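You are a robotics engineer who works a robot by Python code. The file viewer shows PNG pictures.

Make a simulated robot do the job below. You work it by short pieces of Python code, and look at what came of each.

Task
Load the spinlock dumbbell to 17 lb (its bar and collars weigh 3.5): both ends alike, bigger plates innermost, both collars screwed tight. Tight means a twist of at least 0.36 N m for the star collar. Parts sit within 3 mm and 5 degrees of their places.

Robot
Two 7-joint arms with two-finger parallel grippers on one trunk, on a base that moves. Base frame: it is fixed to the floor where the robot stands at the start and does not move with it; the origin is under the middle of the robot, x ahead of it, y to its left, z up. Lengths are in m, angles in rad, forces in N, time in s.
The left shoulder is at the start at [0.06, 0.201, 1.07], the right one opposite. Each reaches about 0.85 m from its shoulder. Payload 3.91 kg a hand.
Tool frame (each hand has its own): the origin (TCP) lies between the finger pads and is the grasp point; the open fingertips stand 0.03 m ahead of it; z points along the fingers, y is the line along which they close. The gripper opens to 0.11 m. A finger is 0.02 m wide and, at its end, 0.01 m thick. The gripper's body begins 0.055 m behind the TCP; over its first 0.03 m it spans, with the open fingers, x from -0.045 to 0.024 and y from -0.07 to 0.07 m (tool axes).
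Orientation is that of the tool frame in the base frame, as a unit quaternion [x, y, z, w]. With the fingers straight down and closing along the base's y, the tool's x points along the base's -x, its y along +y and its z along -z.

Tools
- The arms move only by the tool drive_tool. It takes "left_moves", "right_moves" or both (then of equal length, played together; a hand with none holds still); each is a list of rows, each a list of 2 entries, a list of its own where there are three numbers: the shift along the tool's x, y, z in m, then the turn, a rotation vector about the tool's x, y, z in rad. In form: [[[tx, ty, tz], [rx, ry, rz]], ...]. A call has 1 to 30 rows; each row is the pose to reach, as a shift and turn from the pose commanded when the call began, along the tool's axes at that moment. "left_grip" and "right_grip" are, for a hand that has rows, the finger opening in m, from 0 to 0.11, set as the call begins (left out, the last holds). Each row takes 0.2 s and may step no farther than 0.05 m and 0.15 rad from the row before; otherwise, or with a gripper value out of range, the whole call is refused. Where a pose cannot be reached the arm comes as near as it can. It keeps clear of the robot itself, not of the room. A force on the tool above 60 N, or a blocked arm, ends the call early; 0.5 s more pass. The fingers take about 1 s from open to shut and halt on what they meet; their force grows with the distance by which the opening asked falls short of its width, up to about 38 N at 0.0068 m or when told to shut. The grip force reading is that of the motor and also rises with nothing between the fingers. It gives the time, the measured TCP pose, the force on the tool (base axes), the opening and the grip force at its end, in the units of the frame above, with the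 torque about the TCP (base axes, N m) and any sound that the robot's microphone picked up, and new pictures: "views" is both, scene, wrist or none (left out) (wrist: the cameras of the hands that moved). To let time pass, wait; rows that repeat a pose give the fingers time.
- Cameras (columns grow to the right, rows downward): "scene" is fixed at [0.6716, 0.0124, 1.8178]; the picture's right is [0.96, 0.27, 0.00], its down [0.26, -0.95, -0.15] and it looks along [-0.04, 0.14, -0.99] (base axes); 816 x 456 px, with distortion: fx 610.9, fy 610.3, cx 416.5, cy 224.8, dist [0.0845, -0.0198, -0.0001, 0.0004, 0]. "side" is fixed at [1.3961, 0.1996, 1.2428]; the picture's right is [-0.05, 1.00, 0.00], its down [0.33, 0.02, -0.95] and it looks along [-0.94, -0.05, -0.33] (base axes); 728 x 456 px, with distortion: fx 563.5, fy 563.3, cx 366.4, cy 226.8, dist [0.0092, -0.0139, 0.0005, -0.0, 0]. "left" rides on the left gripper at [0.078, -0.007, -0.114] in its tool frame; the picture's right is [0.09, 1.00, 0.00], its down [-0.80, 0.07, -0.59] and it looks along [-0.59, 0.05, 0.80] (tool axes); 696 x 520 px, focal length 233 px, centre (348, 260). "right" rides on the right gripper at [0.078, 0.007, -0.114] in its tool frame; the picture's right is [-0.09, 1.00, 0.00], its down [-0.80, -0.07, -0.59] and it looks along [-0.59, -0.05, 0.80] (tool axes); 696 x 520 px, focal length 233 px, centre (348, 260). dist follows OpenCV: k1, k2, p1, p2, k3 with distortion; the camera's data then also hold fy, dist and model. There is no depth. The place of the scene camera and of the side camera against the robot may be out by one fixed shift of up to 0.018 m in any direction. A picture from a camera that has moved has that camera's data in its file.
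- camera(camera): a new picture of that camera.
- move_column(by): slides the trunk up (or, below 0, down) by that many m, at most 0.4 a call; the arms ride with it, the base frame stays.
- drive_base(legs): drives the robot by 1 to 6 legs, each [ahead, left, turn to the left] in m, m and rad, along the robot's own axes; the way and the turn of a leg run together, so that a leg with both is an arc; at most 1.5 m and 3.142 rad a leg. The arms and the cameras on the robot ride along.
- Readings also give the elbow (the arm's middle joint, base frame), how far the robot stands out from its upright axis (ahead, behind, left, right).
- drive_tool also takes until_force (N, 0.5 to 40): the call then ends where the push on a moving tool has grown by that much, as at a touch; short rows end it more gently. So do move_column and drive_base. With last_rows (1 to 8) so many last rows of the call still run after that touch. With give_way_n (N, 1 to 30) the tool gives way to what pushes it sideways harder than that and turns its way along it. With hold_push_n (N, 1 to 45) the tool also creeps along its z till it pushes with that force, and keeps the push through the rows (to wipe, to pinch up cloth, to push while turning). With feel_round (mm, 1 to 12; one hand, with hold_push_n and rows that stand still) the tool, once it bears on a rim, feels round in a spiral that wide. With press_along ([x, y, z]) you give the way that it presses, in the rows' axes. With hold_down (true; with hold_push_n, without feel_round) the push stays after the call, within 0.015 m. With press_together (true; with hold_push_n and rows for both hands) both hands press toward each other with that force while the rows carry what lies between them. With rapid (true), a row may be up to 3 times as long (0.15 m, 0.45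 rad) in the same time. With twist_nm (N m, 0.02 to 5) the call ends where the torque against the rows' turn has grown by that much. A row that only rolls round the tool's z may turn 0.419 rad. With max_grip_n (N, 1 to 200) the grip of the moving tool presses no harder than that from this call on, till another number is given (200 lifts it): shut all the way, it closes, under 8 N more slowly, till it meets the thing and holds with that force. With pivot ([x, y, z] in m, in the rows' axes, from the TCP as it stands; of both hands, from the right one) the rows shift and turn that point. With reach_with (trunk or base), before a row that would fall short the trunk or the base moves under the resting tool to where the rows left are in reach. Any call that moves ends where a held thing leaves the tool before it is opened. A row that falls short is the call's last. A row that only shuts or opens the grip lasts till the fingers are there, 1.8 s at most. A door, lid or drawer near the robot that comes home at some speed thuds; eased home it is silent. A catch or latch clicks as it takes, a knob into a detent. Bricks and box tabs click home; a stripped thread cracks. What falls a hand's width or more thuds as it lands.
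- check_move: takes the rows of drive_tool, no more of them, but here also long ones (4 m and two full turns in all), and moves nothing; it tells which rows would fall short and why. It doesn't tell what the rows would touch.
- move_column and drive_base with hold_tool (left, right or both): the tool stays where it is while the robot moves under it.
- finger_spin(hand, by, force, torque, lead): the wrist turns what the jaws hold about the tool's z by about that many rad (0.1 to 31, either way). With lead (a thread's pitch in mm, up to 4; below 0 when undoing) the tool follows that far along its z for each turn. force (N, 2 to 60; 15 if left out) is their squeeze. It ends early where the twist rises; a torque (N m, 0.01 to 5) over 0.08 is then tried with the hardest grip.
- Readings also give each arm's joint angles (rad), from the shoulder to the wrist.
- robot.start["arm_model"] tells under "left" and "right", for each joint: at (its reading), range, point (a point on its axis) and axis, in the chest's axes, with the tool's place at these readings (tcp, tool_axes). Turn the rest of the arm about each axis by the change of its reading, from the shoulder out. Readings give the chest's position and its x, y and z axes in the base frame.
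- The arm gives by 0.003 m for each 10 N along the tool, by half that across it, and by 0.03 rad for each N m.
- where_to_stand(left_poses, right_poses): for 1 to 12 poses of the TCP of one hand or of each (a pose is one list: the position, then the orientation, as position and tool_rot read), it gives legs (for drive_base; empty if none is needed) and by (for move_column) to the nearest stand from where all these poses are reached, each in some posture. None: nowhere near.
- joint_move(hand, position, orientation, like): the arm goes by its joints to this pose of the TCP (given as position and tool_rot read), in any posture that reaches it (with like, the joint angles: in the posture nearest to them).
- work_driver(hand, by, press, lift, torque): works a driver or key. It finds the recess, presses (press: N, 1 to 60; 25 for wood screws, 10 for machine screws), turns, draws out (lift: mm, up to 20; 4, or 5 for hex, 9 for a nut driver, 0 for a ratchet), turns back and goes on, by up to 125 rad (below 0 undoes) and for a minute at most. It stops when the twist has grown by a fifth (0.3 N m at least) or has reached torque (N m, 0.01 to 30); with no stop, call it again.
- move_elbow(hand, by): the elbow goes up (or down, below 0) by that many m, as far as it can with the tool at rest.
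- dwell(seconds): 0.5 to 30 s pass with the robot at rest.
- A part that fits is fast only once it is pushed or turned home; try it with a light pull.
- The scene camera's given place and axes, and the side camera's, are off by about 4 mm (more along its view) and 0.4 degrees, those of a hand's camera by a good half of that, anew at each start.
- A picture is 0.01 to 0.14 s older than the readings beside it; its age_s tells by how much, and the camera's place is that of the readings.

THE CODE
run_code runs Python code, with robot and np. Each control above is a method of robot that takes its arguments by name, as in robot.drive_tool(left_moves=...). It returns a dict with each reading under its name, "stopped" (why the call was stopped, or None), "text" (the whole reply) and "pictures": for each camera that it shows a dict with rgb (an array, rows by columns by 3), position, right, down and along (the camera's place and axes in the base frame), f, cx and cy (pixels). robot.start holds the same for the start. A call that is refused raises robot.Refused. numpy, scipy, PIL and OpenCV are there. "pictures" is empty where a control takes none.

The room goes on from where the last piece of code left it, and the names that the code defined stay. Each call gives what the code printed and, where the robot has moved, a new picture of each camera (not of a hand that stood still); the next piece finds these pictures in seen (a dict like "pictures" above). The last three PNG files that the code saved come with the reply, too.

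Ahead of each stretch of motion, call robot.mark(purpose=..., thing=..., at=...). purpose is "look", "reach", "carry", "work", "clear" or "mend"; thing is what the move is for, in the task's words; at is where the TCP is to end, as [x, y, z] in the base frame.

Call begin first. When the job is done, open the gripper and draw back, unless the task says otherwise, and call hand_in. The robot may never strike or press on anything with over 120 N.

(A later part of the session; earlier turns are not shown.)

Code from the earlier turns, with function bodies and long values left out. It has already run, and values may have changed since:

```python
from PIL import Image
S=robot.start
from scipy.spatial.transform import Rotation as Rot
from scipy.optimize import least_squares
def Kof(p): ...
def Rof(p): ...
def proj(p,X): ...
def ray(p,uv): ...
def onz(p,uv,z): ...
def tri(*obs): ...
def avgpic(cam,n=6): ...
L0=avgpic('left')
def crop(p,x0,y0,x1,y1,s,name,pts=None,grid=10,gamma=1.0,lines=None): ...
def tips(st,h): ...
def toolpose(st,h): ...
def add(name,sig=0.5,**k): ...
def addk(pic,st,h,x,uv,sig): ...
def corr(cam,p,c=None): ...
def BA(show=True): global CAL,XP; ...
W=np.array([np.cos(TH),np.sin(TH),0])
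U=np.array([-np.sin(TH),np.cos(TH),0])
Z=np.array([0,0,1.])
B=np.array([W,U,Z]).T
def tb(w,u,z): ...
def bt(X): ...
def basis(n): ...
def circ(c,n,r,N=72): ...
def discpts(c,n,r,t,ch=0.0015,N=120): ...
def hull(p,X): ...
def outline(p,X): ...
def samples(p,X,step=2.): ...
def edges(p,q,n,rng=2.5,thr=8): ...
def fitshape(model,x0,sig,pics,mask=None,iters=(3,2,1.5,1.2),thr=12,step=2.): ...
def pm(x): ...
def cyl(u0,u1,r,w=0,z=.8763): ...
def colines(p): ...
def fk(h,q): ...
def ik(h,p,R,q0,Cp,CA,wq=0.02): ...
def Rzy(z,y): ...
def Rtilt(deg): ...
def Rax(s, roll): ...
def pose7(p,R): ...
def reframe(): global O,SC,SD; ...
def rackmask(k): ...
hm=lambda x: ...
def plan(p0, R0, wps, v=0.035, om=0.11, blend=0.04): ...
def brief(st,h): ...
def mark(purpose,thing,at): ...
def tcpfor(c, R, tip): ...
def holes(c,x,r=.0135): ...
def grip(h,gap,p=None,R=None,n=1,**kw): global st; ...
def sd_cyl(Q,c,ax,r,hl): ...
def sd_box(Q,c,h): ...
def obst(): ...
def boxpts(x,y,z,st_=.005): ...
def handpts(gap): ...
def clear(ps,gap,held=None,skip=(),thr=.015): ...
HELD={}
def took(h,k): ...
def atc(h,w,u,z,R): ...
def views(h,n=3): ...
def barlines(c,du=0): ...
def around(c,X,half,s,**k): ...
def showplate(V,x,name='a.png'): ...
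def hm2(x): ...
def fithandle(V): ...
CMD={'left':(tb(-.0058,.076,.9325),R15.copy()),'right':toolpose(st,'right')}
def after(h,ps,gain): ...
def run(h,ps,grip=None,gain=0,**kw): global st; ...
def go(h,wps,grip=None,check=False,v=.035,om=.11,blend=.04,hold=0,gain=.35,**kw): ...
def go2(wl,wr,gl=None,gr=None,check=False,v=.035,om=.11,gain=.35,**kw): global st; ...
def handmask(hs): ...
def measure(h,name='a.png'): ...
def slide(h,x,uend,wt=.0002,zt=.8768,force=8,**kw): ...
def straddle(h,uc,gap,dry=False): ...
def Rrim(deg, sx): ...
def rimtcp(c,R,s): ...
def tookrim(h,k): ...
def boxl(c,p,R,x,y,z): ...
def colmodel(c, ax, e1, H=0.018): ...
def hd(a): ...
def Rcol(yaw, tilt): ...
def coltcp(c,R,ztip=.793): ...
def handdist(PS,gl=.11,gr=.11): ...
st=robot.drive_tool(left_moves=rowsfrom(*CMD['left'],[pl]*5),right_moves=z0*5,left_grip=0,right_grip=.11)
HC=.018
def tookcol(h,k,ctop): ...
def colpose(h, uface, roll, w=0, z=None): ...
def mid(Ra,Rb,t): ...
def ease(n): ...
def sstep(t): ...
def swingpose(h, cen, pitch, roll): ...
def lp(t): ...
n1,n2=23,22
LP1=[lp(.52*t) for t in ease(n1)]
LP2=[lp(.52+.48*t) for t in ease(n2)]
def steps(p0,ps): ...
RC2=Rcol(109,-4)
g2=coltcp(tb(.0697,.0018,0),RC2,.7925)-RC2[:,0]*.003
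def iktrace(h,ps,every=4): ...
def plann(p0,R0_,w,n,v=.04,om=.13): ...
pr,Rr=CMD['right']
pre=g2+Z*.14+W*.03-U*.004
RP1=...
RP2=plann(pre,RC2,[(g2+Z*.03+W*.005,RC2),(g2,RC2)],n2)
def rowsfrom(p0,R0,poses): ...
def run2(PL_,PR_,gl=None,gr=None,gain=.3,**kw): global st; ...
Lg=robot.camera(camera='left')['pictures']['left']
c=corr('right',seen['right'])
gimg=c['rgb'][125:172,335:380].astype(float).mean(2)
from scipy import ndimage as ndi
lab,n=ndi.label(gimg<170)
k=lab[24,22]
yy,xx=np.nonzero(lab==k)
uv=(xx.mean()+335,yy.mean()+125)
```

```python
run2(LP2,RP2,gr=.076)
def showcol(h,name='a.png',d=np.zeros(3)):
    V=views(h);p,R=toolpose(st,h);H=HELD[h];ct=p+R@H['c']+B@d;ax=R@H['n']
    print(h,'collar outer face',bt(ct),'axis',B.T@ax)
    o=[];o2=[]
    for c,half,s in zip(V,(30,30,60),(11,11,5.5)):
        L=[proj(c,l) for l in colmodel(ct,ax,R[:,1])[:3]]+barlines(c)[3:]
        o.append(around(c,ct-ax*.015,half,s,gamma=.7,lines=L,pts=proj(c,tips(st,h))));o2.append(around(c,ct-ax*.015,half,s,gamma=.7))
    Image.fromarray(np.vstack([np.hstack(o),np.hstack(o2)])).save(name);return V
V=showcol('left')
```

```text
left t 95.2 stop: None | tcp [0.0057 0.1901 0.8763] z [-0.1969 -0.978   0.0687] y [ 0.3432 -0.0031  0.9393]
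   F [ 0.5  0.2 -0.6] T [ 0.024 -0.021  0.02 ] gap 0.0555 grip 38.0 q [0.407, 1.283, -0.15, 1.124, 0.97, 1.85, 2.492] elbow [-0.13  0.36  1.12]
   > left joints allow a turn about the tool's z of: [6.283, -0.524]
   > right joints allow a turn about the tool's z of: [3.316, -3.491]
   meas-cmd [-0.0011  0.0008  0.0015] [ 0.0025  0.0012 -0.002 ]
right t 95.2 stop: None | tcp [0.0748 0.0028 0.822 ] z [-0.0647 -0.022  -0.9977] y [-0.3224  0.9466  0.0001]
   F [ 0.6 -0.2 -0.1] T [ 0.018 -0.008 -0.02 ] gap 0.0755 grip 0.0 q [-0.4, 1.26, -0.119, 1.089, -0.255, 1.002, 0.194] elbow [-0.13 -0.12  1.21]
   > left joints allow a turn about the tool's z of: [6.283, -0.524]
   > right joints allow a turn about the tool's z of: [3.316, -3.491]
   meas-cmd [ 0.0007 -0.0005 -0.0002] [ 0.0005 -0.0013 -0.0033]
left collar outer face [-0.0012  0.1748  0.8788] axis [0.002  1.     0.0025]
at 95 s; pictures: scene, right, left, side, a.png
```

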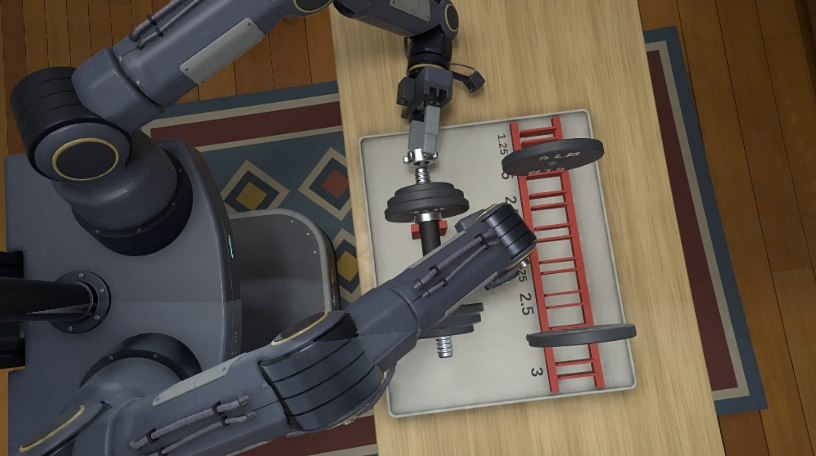

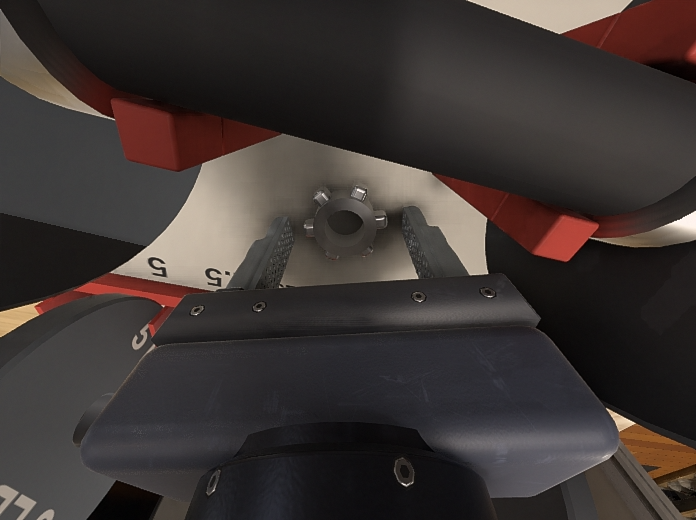

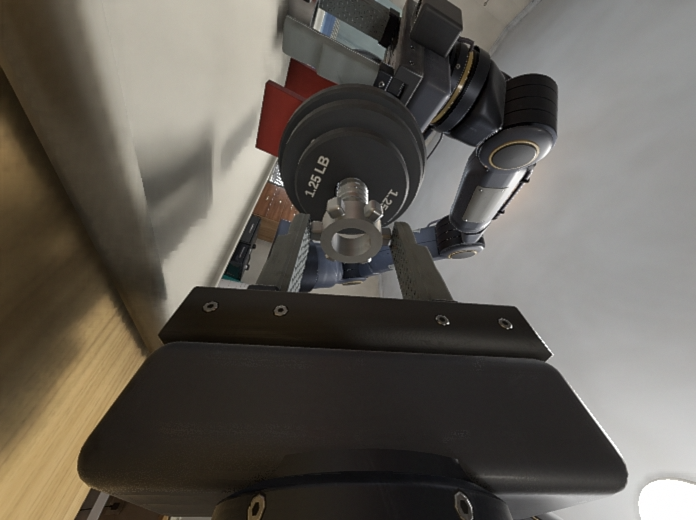

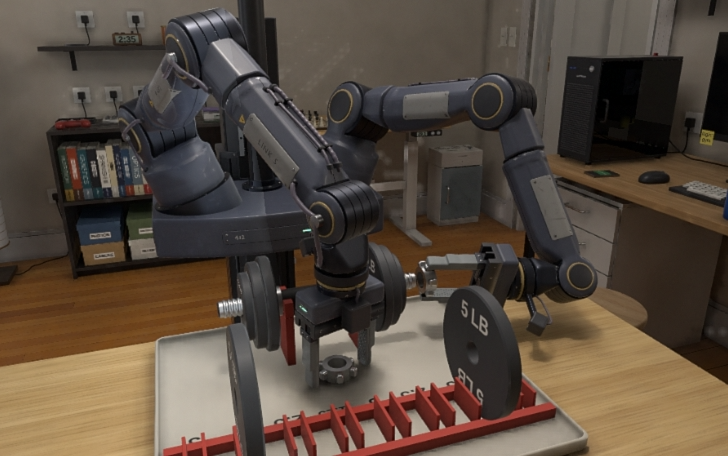

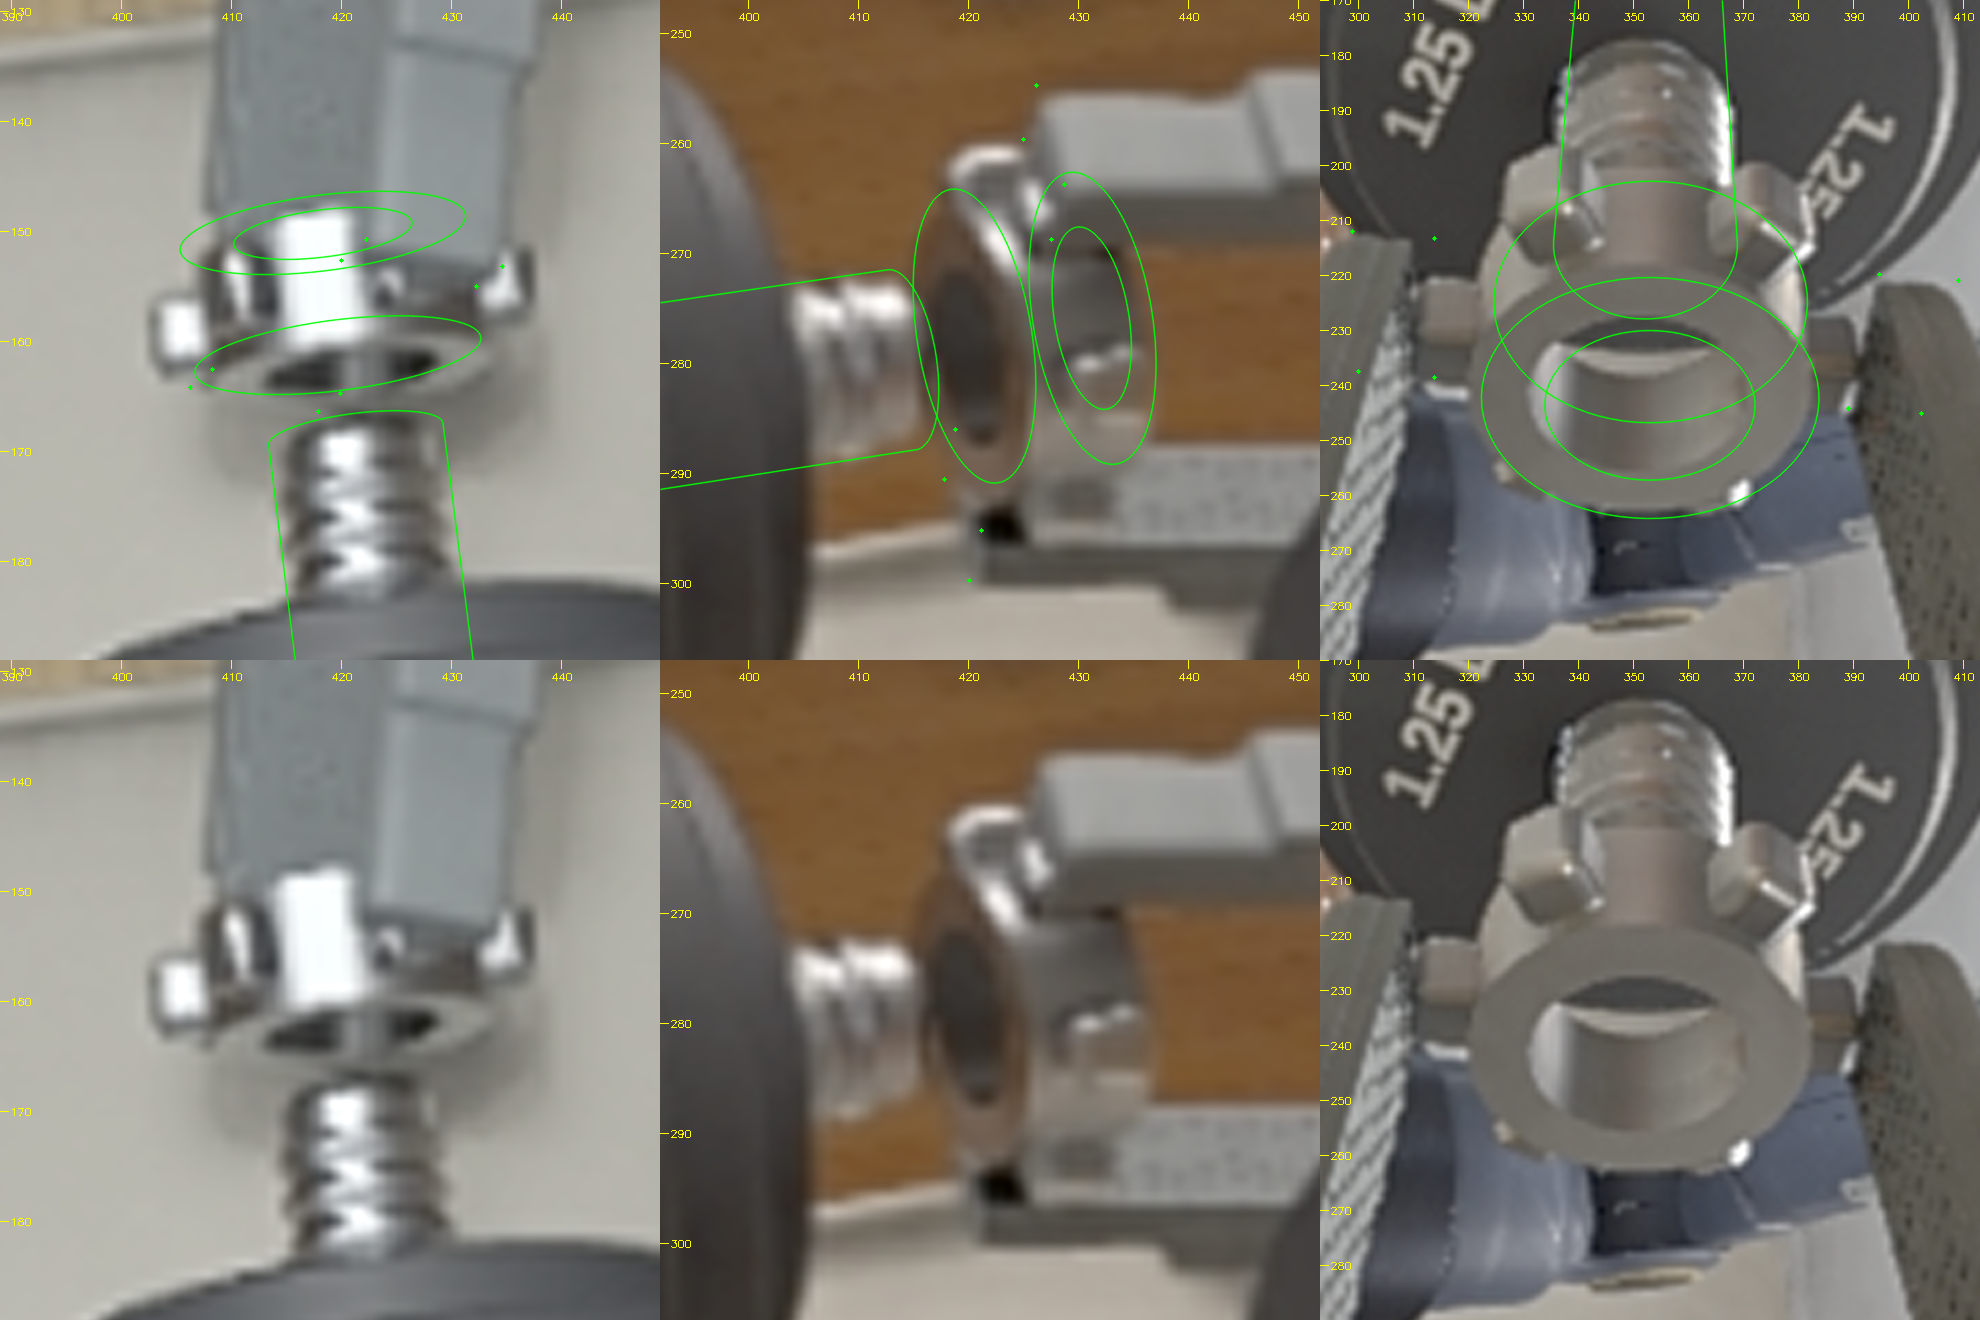

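```python
Xc,e=tri((V[0],(420.9,162.2)),(V[1],(420,279.3)));print(bt(Xc),e)
Xt,e=tri((V[0],(421.4,168.6)),(V[1],(414.3,280.1)));print(bt(Xt),e)
# in-hand pose from the hand camera, with the camera re-registered on the fingertips
def toolcam(h,pic,st_):
    p,R=toolpose(st_,h);q=dict(pic);q['position']=R.T@(pic['position']-p)
    for k in('right','down','along'):q[k]=R.T@pic[k]
    return q
tc=toolcam('left',corr('left',L0),S)
def regcam(tc,obs):
    def mk(d):
        q=dict(tc);R=Rof(tc);q['position']=tc['position']+R.T@d[:3];q['right'],q['down'],q['along']=Rot.from_rotvec(d[3:]).as_matrix()@R;return q
    s=least_squares(lambda d:np.r_[d[:3]/.002,d[3:]/.002,np.concatenate([(proj(mk(d),x)[0]-uv)/.7 for x,uv in obs])],np.zeros(6),x_scale=.001);print(s.x,s.fun[6:].round(1));return mk(s.x)
TCL=regcam(tc,[((.01,-.055,.03),(267.5,211)),((.01,.055,.03),(433.8,225)),((-.01,-.055,.03),(270.3,236)),((-.01,.055,.03),(425.8,247.5)),((.01,-.0278,.03),(309.8,213.8)),((.01,.0278,.03),(394.2,221.2)),((.01,-.0202,.03),(320.5,215)),((.01,.0202,.03),(382.5,220.3)),((.01,-.0468,.03),(280,212)),((.01,.0468,.03),(422,223.7))])
def ellpts(pic,cx,cy,a,b,rng=2.5):
    t=np.linspace(0,2*np.pi,60,endpoint=False);q=np.c_[cx+a*np.cos(t),cy+b*np.sin(t)];n=np.c_[np.cos(t)/a,np.sin(t)/b];n/=np.linalg.norm(n,axis=1)[:,None]
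    e,ok=edges(pic,q,n,rng,15);return e[ok]
def fitface(cam,rings,c0,n0):
    def f(v):
        n=np.array([v[3],v[4],-1]);n/=np.linalg.norm(n);o=[[(v[2]-c0[2])/.001*.3,v[4]/.01*.3]]
        for E_,r in zip(rings,v[5:]):
            D=np.array([ray(cam,uv)[1] for uv in E_]);t=((v[:3]-cam['position'])@n)/(D@n)
            o.append((np.linalg.norm(cam['position']+D*t[:,None]-v[:3],axis=1)-r)*1500)
        return np.concatenate(o)
    s=least_squares(f,np.r_[c0,-n0[0]/n0[2],0,.0128,.0205],x_scale=[.001]*3+[.05]*2+[.001]*2,loss='soft_l1',f_scale=.3)
    print('face',s.x,'tilt',np.degrees(np.arctan(s.x[3])),np.median(abs(s.fun)));return s.x
fitface(TCL,[ellpts(Lg,351,241.5,19.5,14),ellpts(Lg,351,240,31,22.5)],HELD['left']['c'],HELD['left']['n']);print(HELD['left']['c'],HELD['left']['n'])
```

```text
[0.0006 0.1555 0.8767] [0.0002, 0.0002]
[0.0003 0.1457 0.8766] [0.0003, 0.0003]
[-0.0005 -0.0008  0.0023  0.0001 -0.      0.0015] [-0.4 -0.2  0.  -1.6  0.5  2.1 -0.7  1.6 -0.2  0.5 -0.5 -0.6  1.2  0.1  0.  -0.6  0.2 -0.2 -0.2 -1. ]
face [-0.0006 -0.      0.016  -0.2184  0.0067  0.0123  0.0199] tilt -12.318740754353634 0.14539562114366036
[-0.0039  0.      0.0165] [-0.2075  0.     -0.9782]
at 95 s; pictures: none, as the robot has not moved
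```

```python
HELD['left']['c']=np.array([-.0013,0,.0168])
def colnow(h):
    p,R=toolpose(st,h);H=HELD[h];x=bt(p+R@(H['c']-H['n']*HC));print(h,'collar leading face',x,'axis',B.T@R@H['n']);return x
colnow('left')
p,R=CMD['left'];tg=p-U*.022-W*.0003
mark('carry','star collar',p-U*.015)
go('left',[(tg,R)],v=.0025,until_force=4,gain=0)
colnow('left')
V=showcol('left')
```

```text
left collar leading face [0.0012 0.1559 0.8778] axis [0.002  1.     0.0025]
left t 97.1 stop: stopped in row 7 (left hand): the force on the tool changed by as much as was asked; the commanded pose now lies on the row's line, as far along as the tool got | tcp [0.0058 0.1799 0.876 ] z [-0.2004 -0.9769  0.074 ] y [0.3404 0.0014 0.9403]
   F [-0.2  0.9  1.7] T [ 0.033 -0.025  0.01 ] gap 0.0555 grip 37.8 q [0.394, 1.281, -0.143, 1.143, 0.977, 1.831, 2.482] elbow [-0.13  0.35  1.12]
   > left joints allow a turn about the tool's z of: [6.283, -0.524]
   > stopped in row 7 (left hand): the force on the tool changed by as much as was asked; the commanded pose now lies on the row's line, as far along as the tool got
   meas-cmd [-0.0005  0.      0.0007] [-0.0042 -0.0021 -0.0048]
left collar leading face [0.0011 0.1458 0.8777] axis [ 0.0054  1.     -0.0034]
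left collar outer face [0.0012 0.1638 0.8777] axis [ 0.0054  1.     -0.0034]
at 97 s; pictures: scene, left, side, a.png
```

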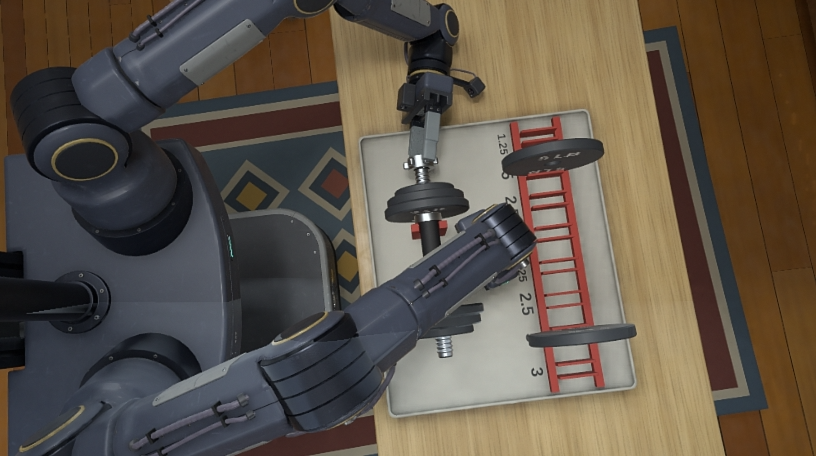

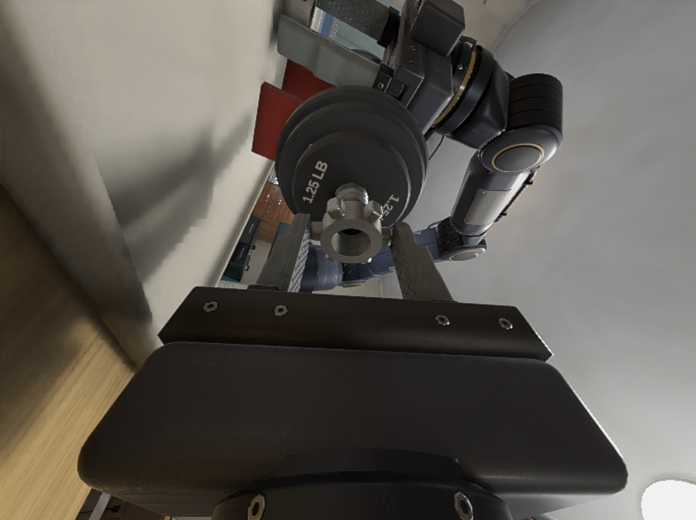

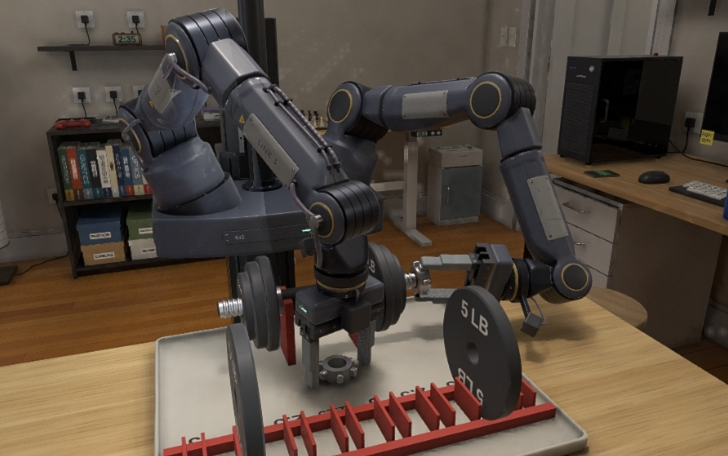

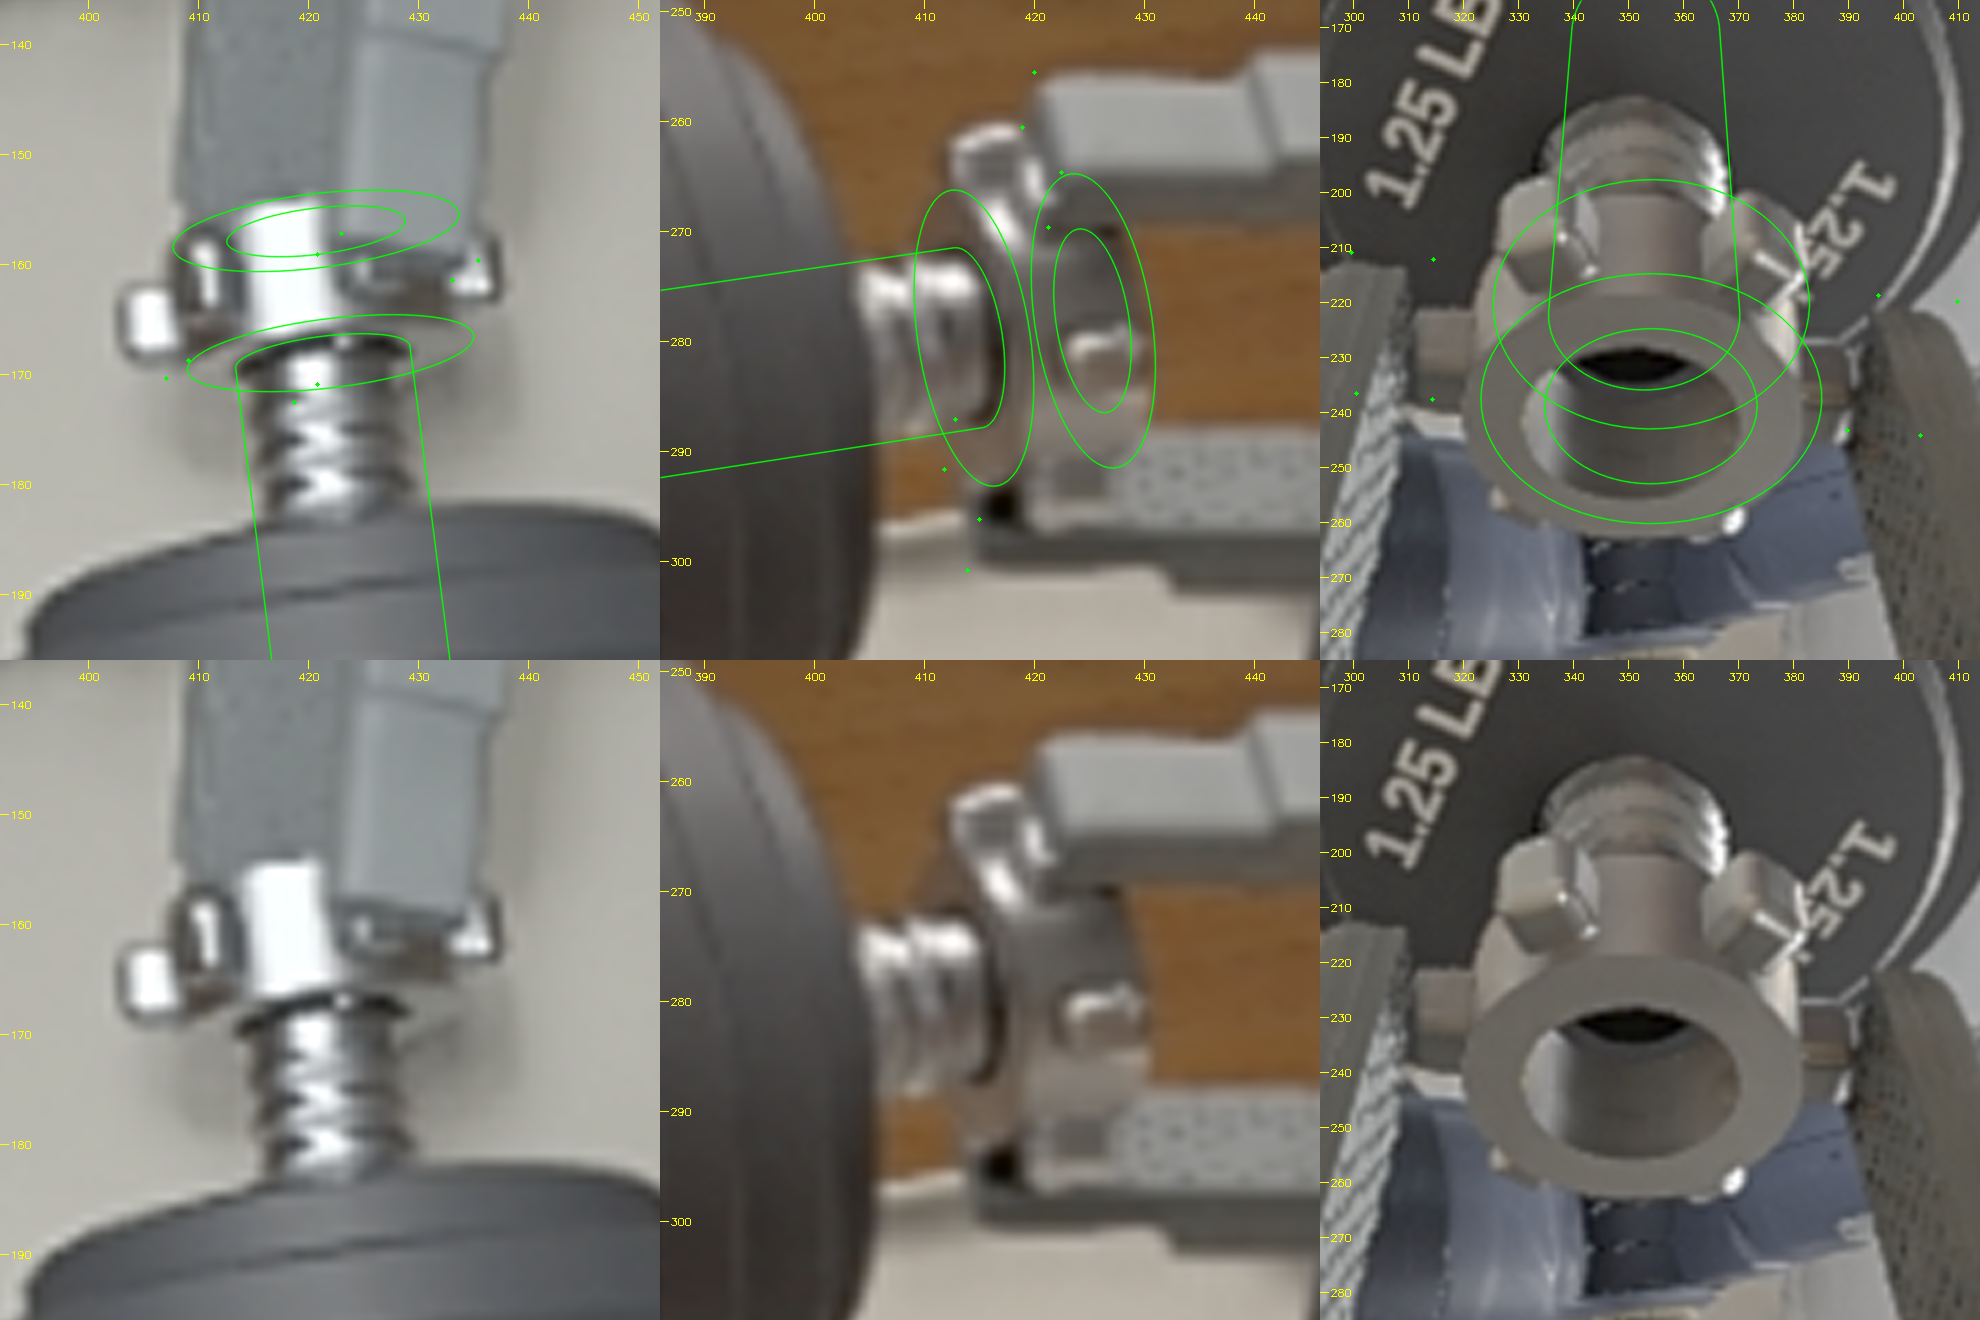

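```python
def firststroke(h,r0,r1,w,z,n=29):
    p,R=CMD[h];H=HELD[h];x=bt(p+R@(H['c']-H['n']*HC));print('cmd face',x)
    return [colpose(h,abs(x[1]),r0+(r1-r0)*t,x[0]+(w-x[0])*sstep(t*2),x[2]+(z-x[2])*sstep(t*4)) for t in ease(n)]
ps=firststroke('left',-110,110,.0006,.8775)
print(steps(CMD['left'],ps))
ck=robot.check_move(left_moves=rowsfrom(*CMD['left'],ps))['text'];print(ck)
assert 'every row' in ck
mark('work','star collar',ps[-1][0])
run('left',ps,hold_push_n=6,press_along=[float(a) for a in -HELD['left']['n']],twist_nm=.35)
colnow('left')
V=showcol('left')
```

```text
cmd face [0.0019 0.1457 0.8769]
(np.float64(0.0008241812170206956), 0.14013592534261077)
every row is in reach
left t 103.3 stop: None | tcp [-0.0048  0.177   0.8763] z [ 0.1909 -0.9792  0.0688] y [ 0.3401  0.0002 -0.9404]
   F [-5.4  5.3  3.7] T [0.324 0.05  0.05 ] gap 0.0555 grip 37.8 q [0.958, 1.262, 0.604, 1.529, 0.639, 1.145, -1.262] elbow [-0.24  0.48  1.08]
   > left joints allow a turn about the tool's z of: [2.618, -4.538]
   meas-cmd [-0.0009 -0.0029  0.0004] [ 0.0018  0.002  -0.0043]
left collar leading face [-0.0005  0.1428  0.8779] axis [0.0043 1.     0.0018]
left collar outer face [-0.0004  0.1608  0.8779] axis [0.0043 1.     0.0018]
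at 103 s; pictures: scene, left, side, a.png
```

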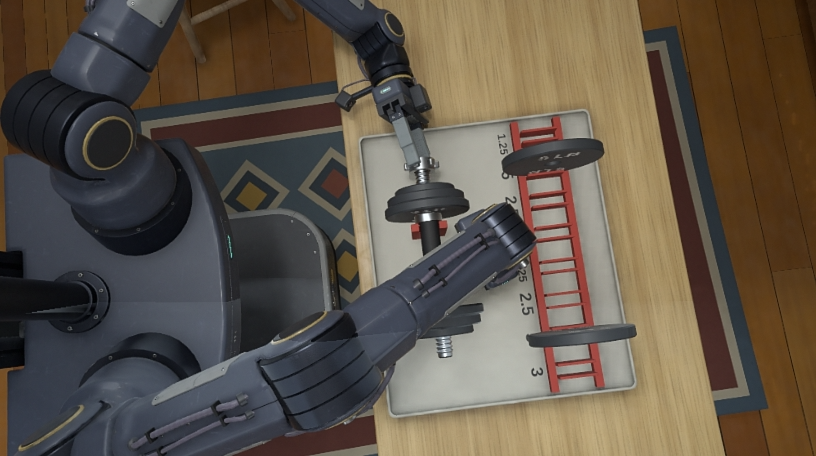

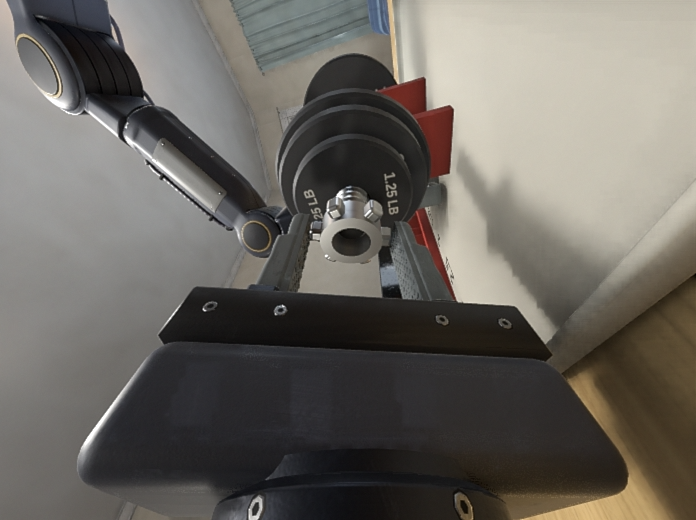

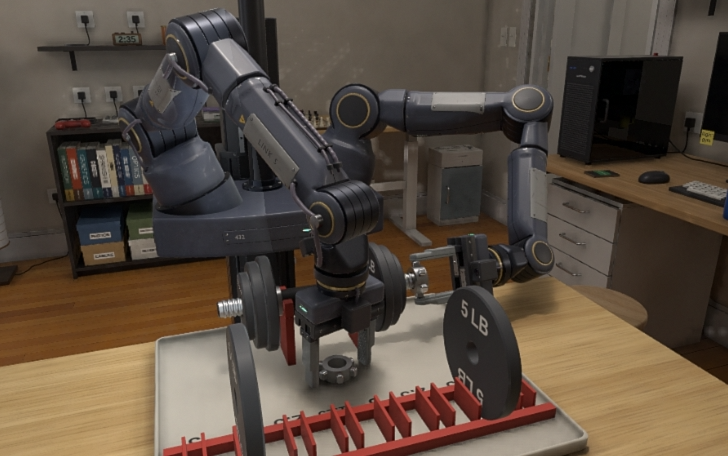

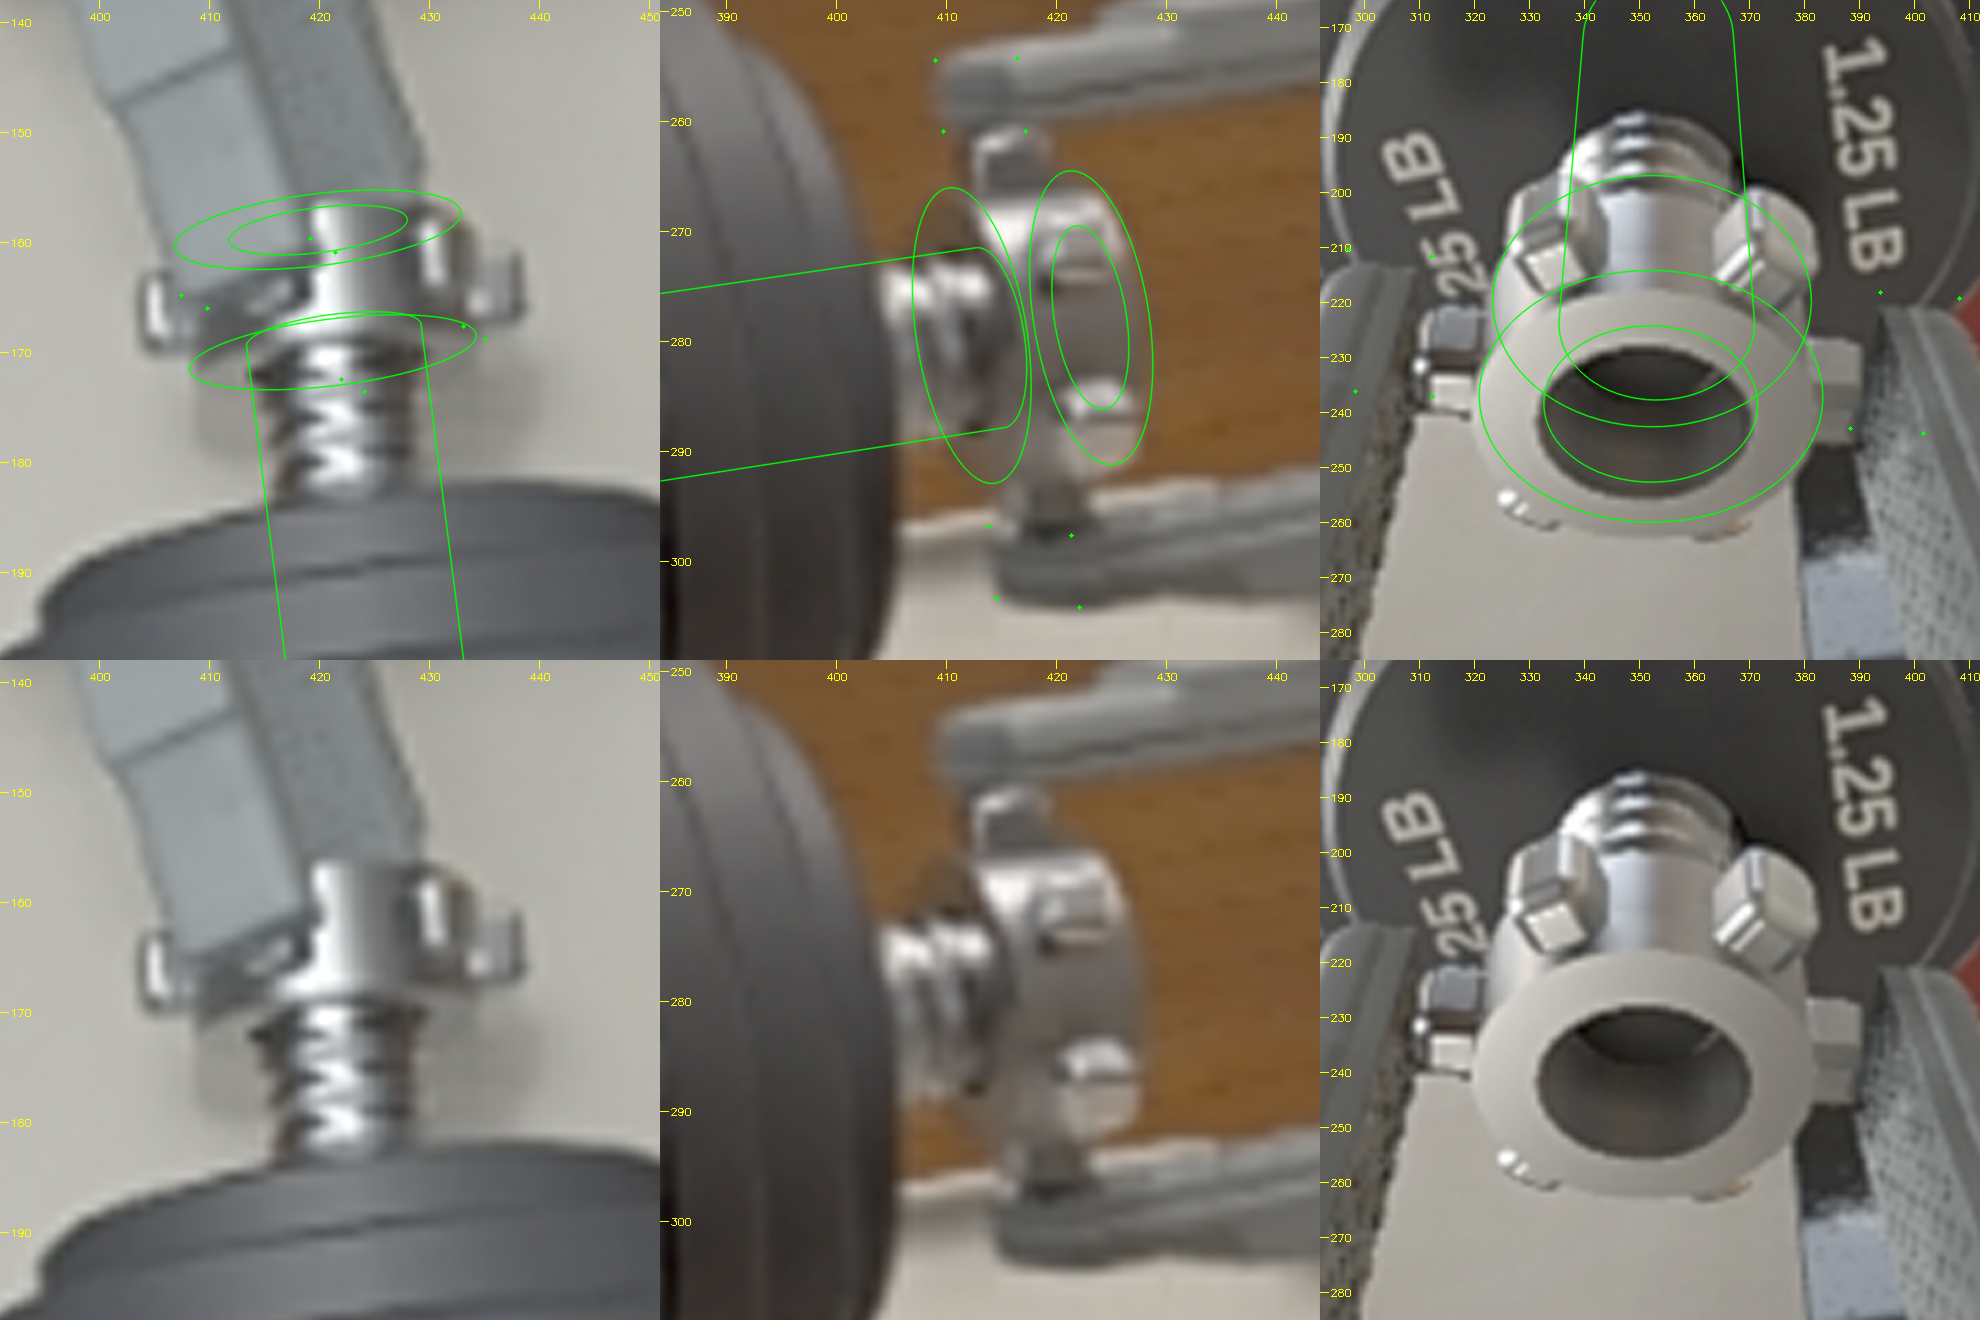

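```python
p,R=CMD['left'];CMD['left']=(p-U*(.0029+.0014),R)
p,R=CMD['left'];tg=(p+U*.0028-W*.0008+Z*.0005,R)
run('left',[(.5*(p+tg[0]),R)]+[tg]*3)
colnow('left')
```

```text
left t 104.2 stop: None | tcp [-0.0047  0.1771  0.8763] z [ 0.1894 -0.9796  0.0676] y [ 0.3414  0.0012 -0.9399]
   F [-1.5 -1.1  0.1] T [ 0.178 -0.041  0.06 ] gap 0.0555 grip 37.8 q [0.96, 1.26, 0.604, 1.529, 0.637, 1.148, -1.262] elbow [-0.24  0.48  1.08]
   > left_mean force: [-2.02, -1.51, -0.14]
   > right_mean force: [0.2, 0.02, -0.08]
   > left joints allow a turn about the tool's z of: [2.793, -4.538]
   meas-cmd [ 0.     -0.0013 -0.0001] [ 0.0034  0.0006 -0.0058]
left collar leading face [-0.0004  0.1429  0.8778] axis [0.0058 1.     0.0034]
at 104 s; pictures: scene, side
```

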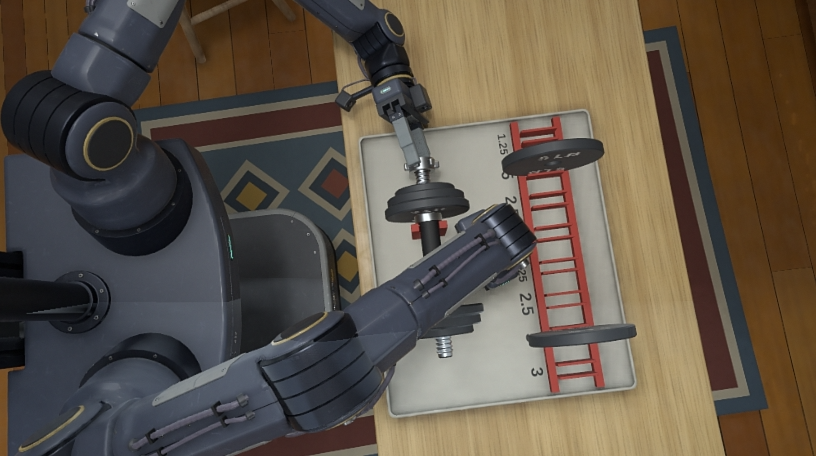

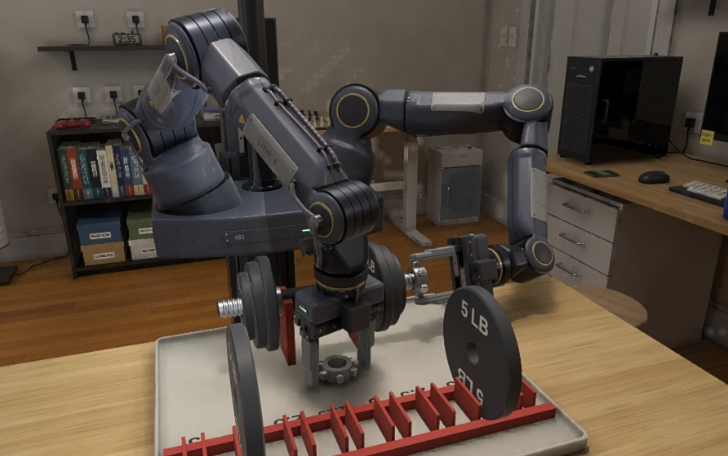

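```python
p,R=CMD['left'];tg=(p+U*.0013,R)
run2([tg]*5,[CMD['right']]*5,gr=0,gain=0)
colnow('left')
Rg=robot.camera(camera='right')['pictures']['right']
crop(Rg,260,160,440,295,6,'a.png',gamma=.6)
```

```text
left t 105.5 stop: None | tcp [-0.0046  0.1772  0.8764] z [ 0.1877 -0.9798  0.0696] y [ 0.3399 -0.0017 -0.9404]
   F [-1.9 -4.8 -3.1] T [0.169 0.017 0.09 ] gap 0.0555 grip 37.8 q [0.96, 1.26, 0.604, 1.527, 0.635, 1.148, -1.26] elbow [-0.24  0.48  1.08]
   > left_mean force: [-0.84, -4.03, -3.53]
   > right_mean force: [0.27, -0.9, 0.66]
   > left joints allow a turn about the tool's z of: [2.793, -4.538]
   > right joints allow a turn about the tool's z of: [3.316, -3.491]
   meas-cmd [ 0.     -0.0025  0.    ] [ 0.001   0.0022 -0.0076]
right t 105.5 stop: None | tcp [0.0745 0.0025 0.8221] z [-0.0668 -0.0258 -0.9974] y [-0.3201  0.9474 -0.003 ]
   F [1.3 0.1 0.9] T [ 0.    0.   -0.04] gap 0.0553 grip 37.5 q [-0.4, 1.262, -0.119, 1.084, -0.253, 1.009, 0.195] elbow [-0.13 -0.12  1.21]
   > left_mean force: [-0.84, -4.03, -3.53]
   > right_mean force: [0.27, -0.9, 0.66]
   > left joints allow a turn about the tool's z of: [2.793, -4.538]
   > right joints allow a turn about the tool's z of: [3.316, -3.491]
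   meas-cmd [ 0.0001 -0.0007 -0.0001] [-0.0036  0.0011 -0.0048]
left collar leading face [-0.0004  0.143   0.878 ] axis [0.0076 1.     0.0009]
at 106 s; pictures: scene, right, side, a.png
```

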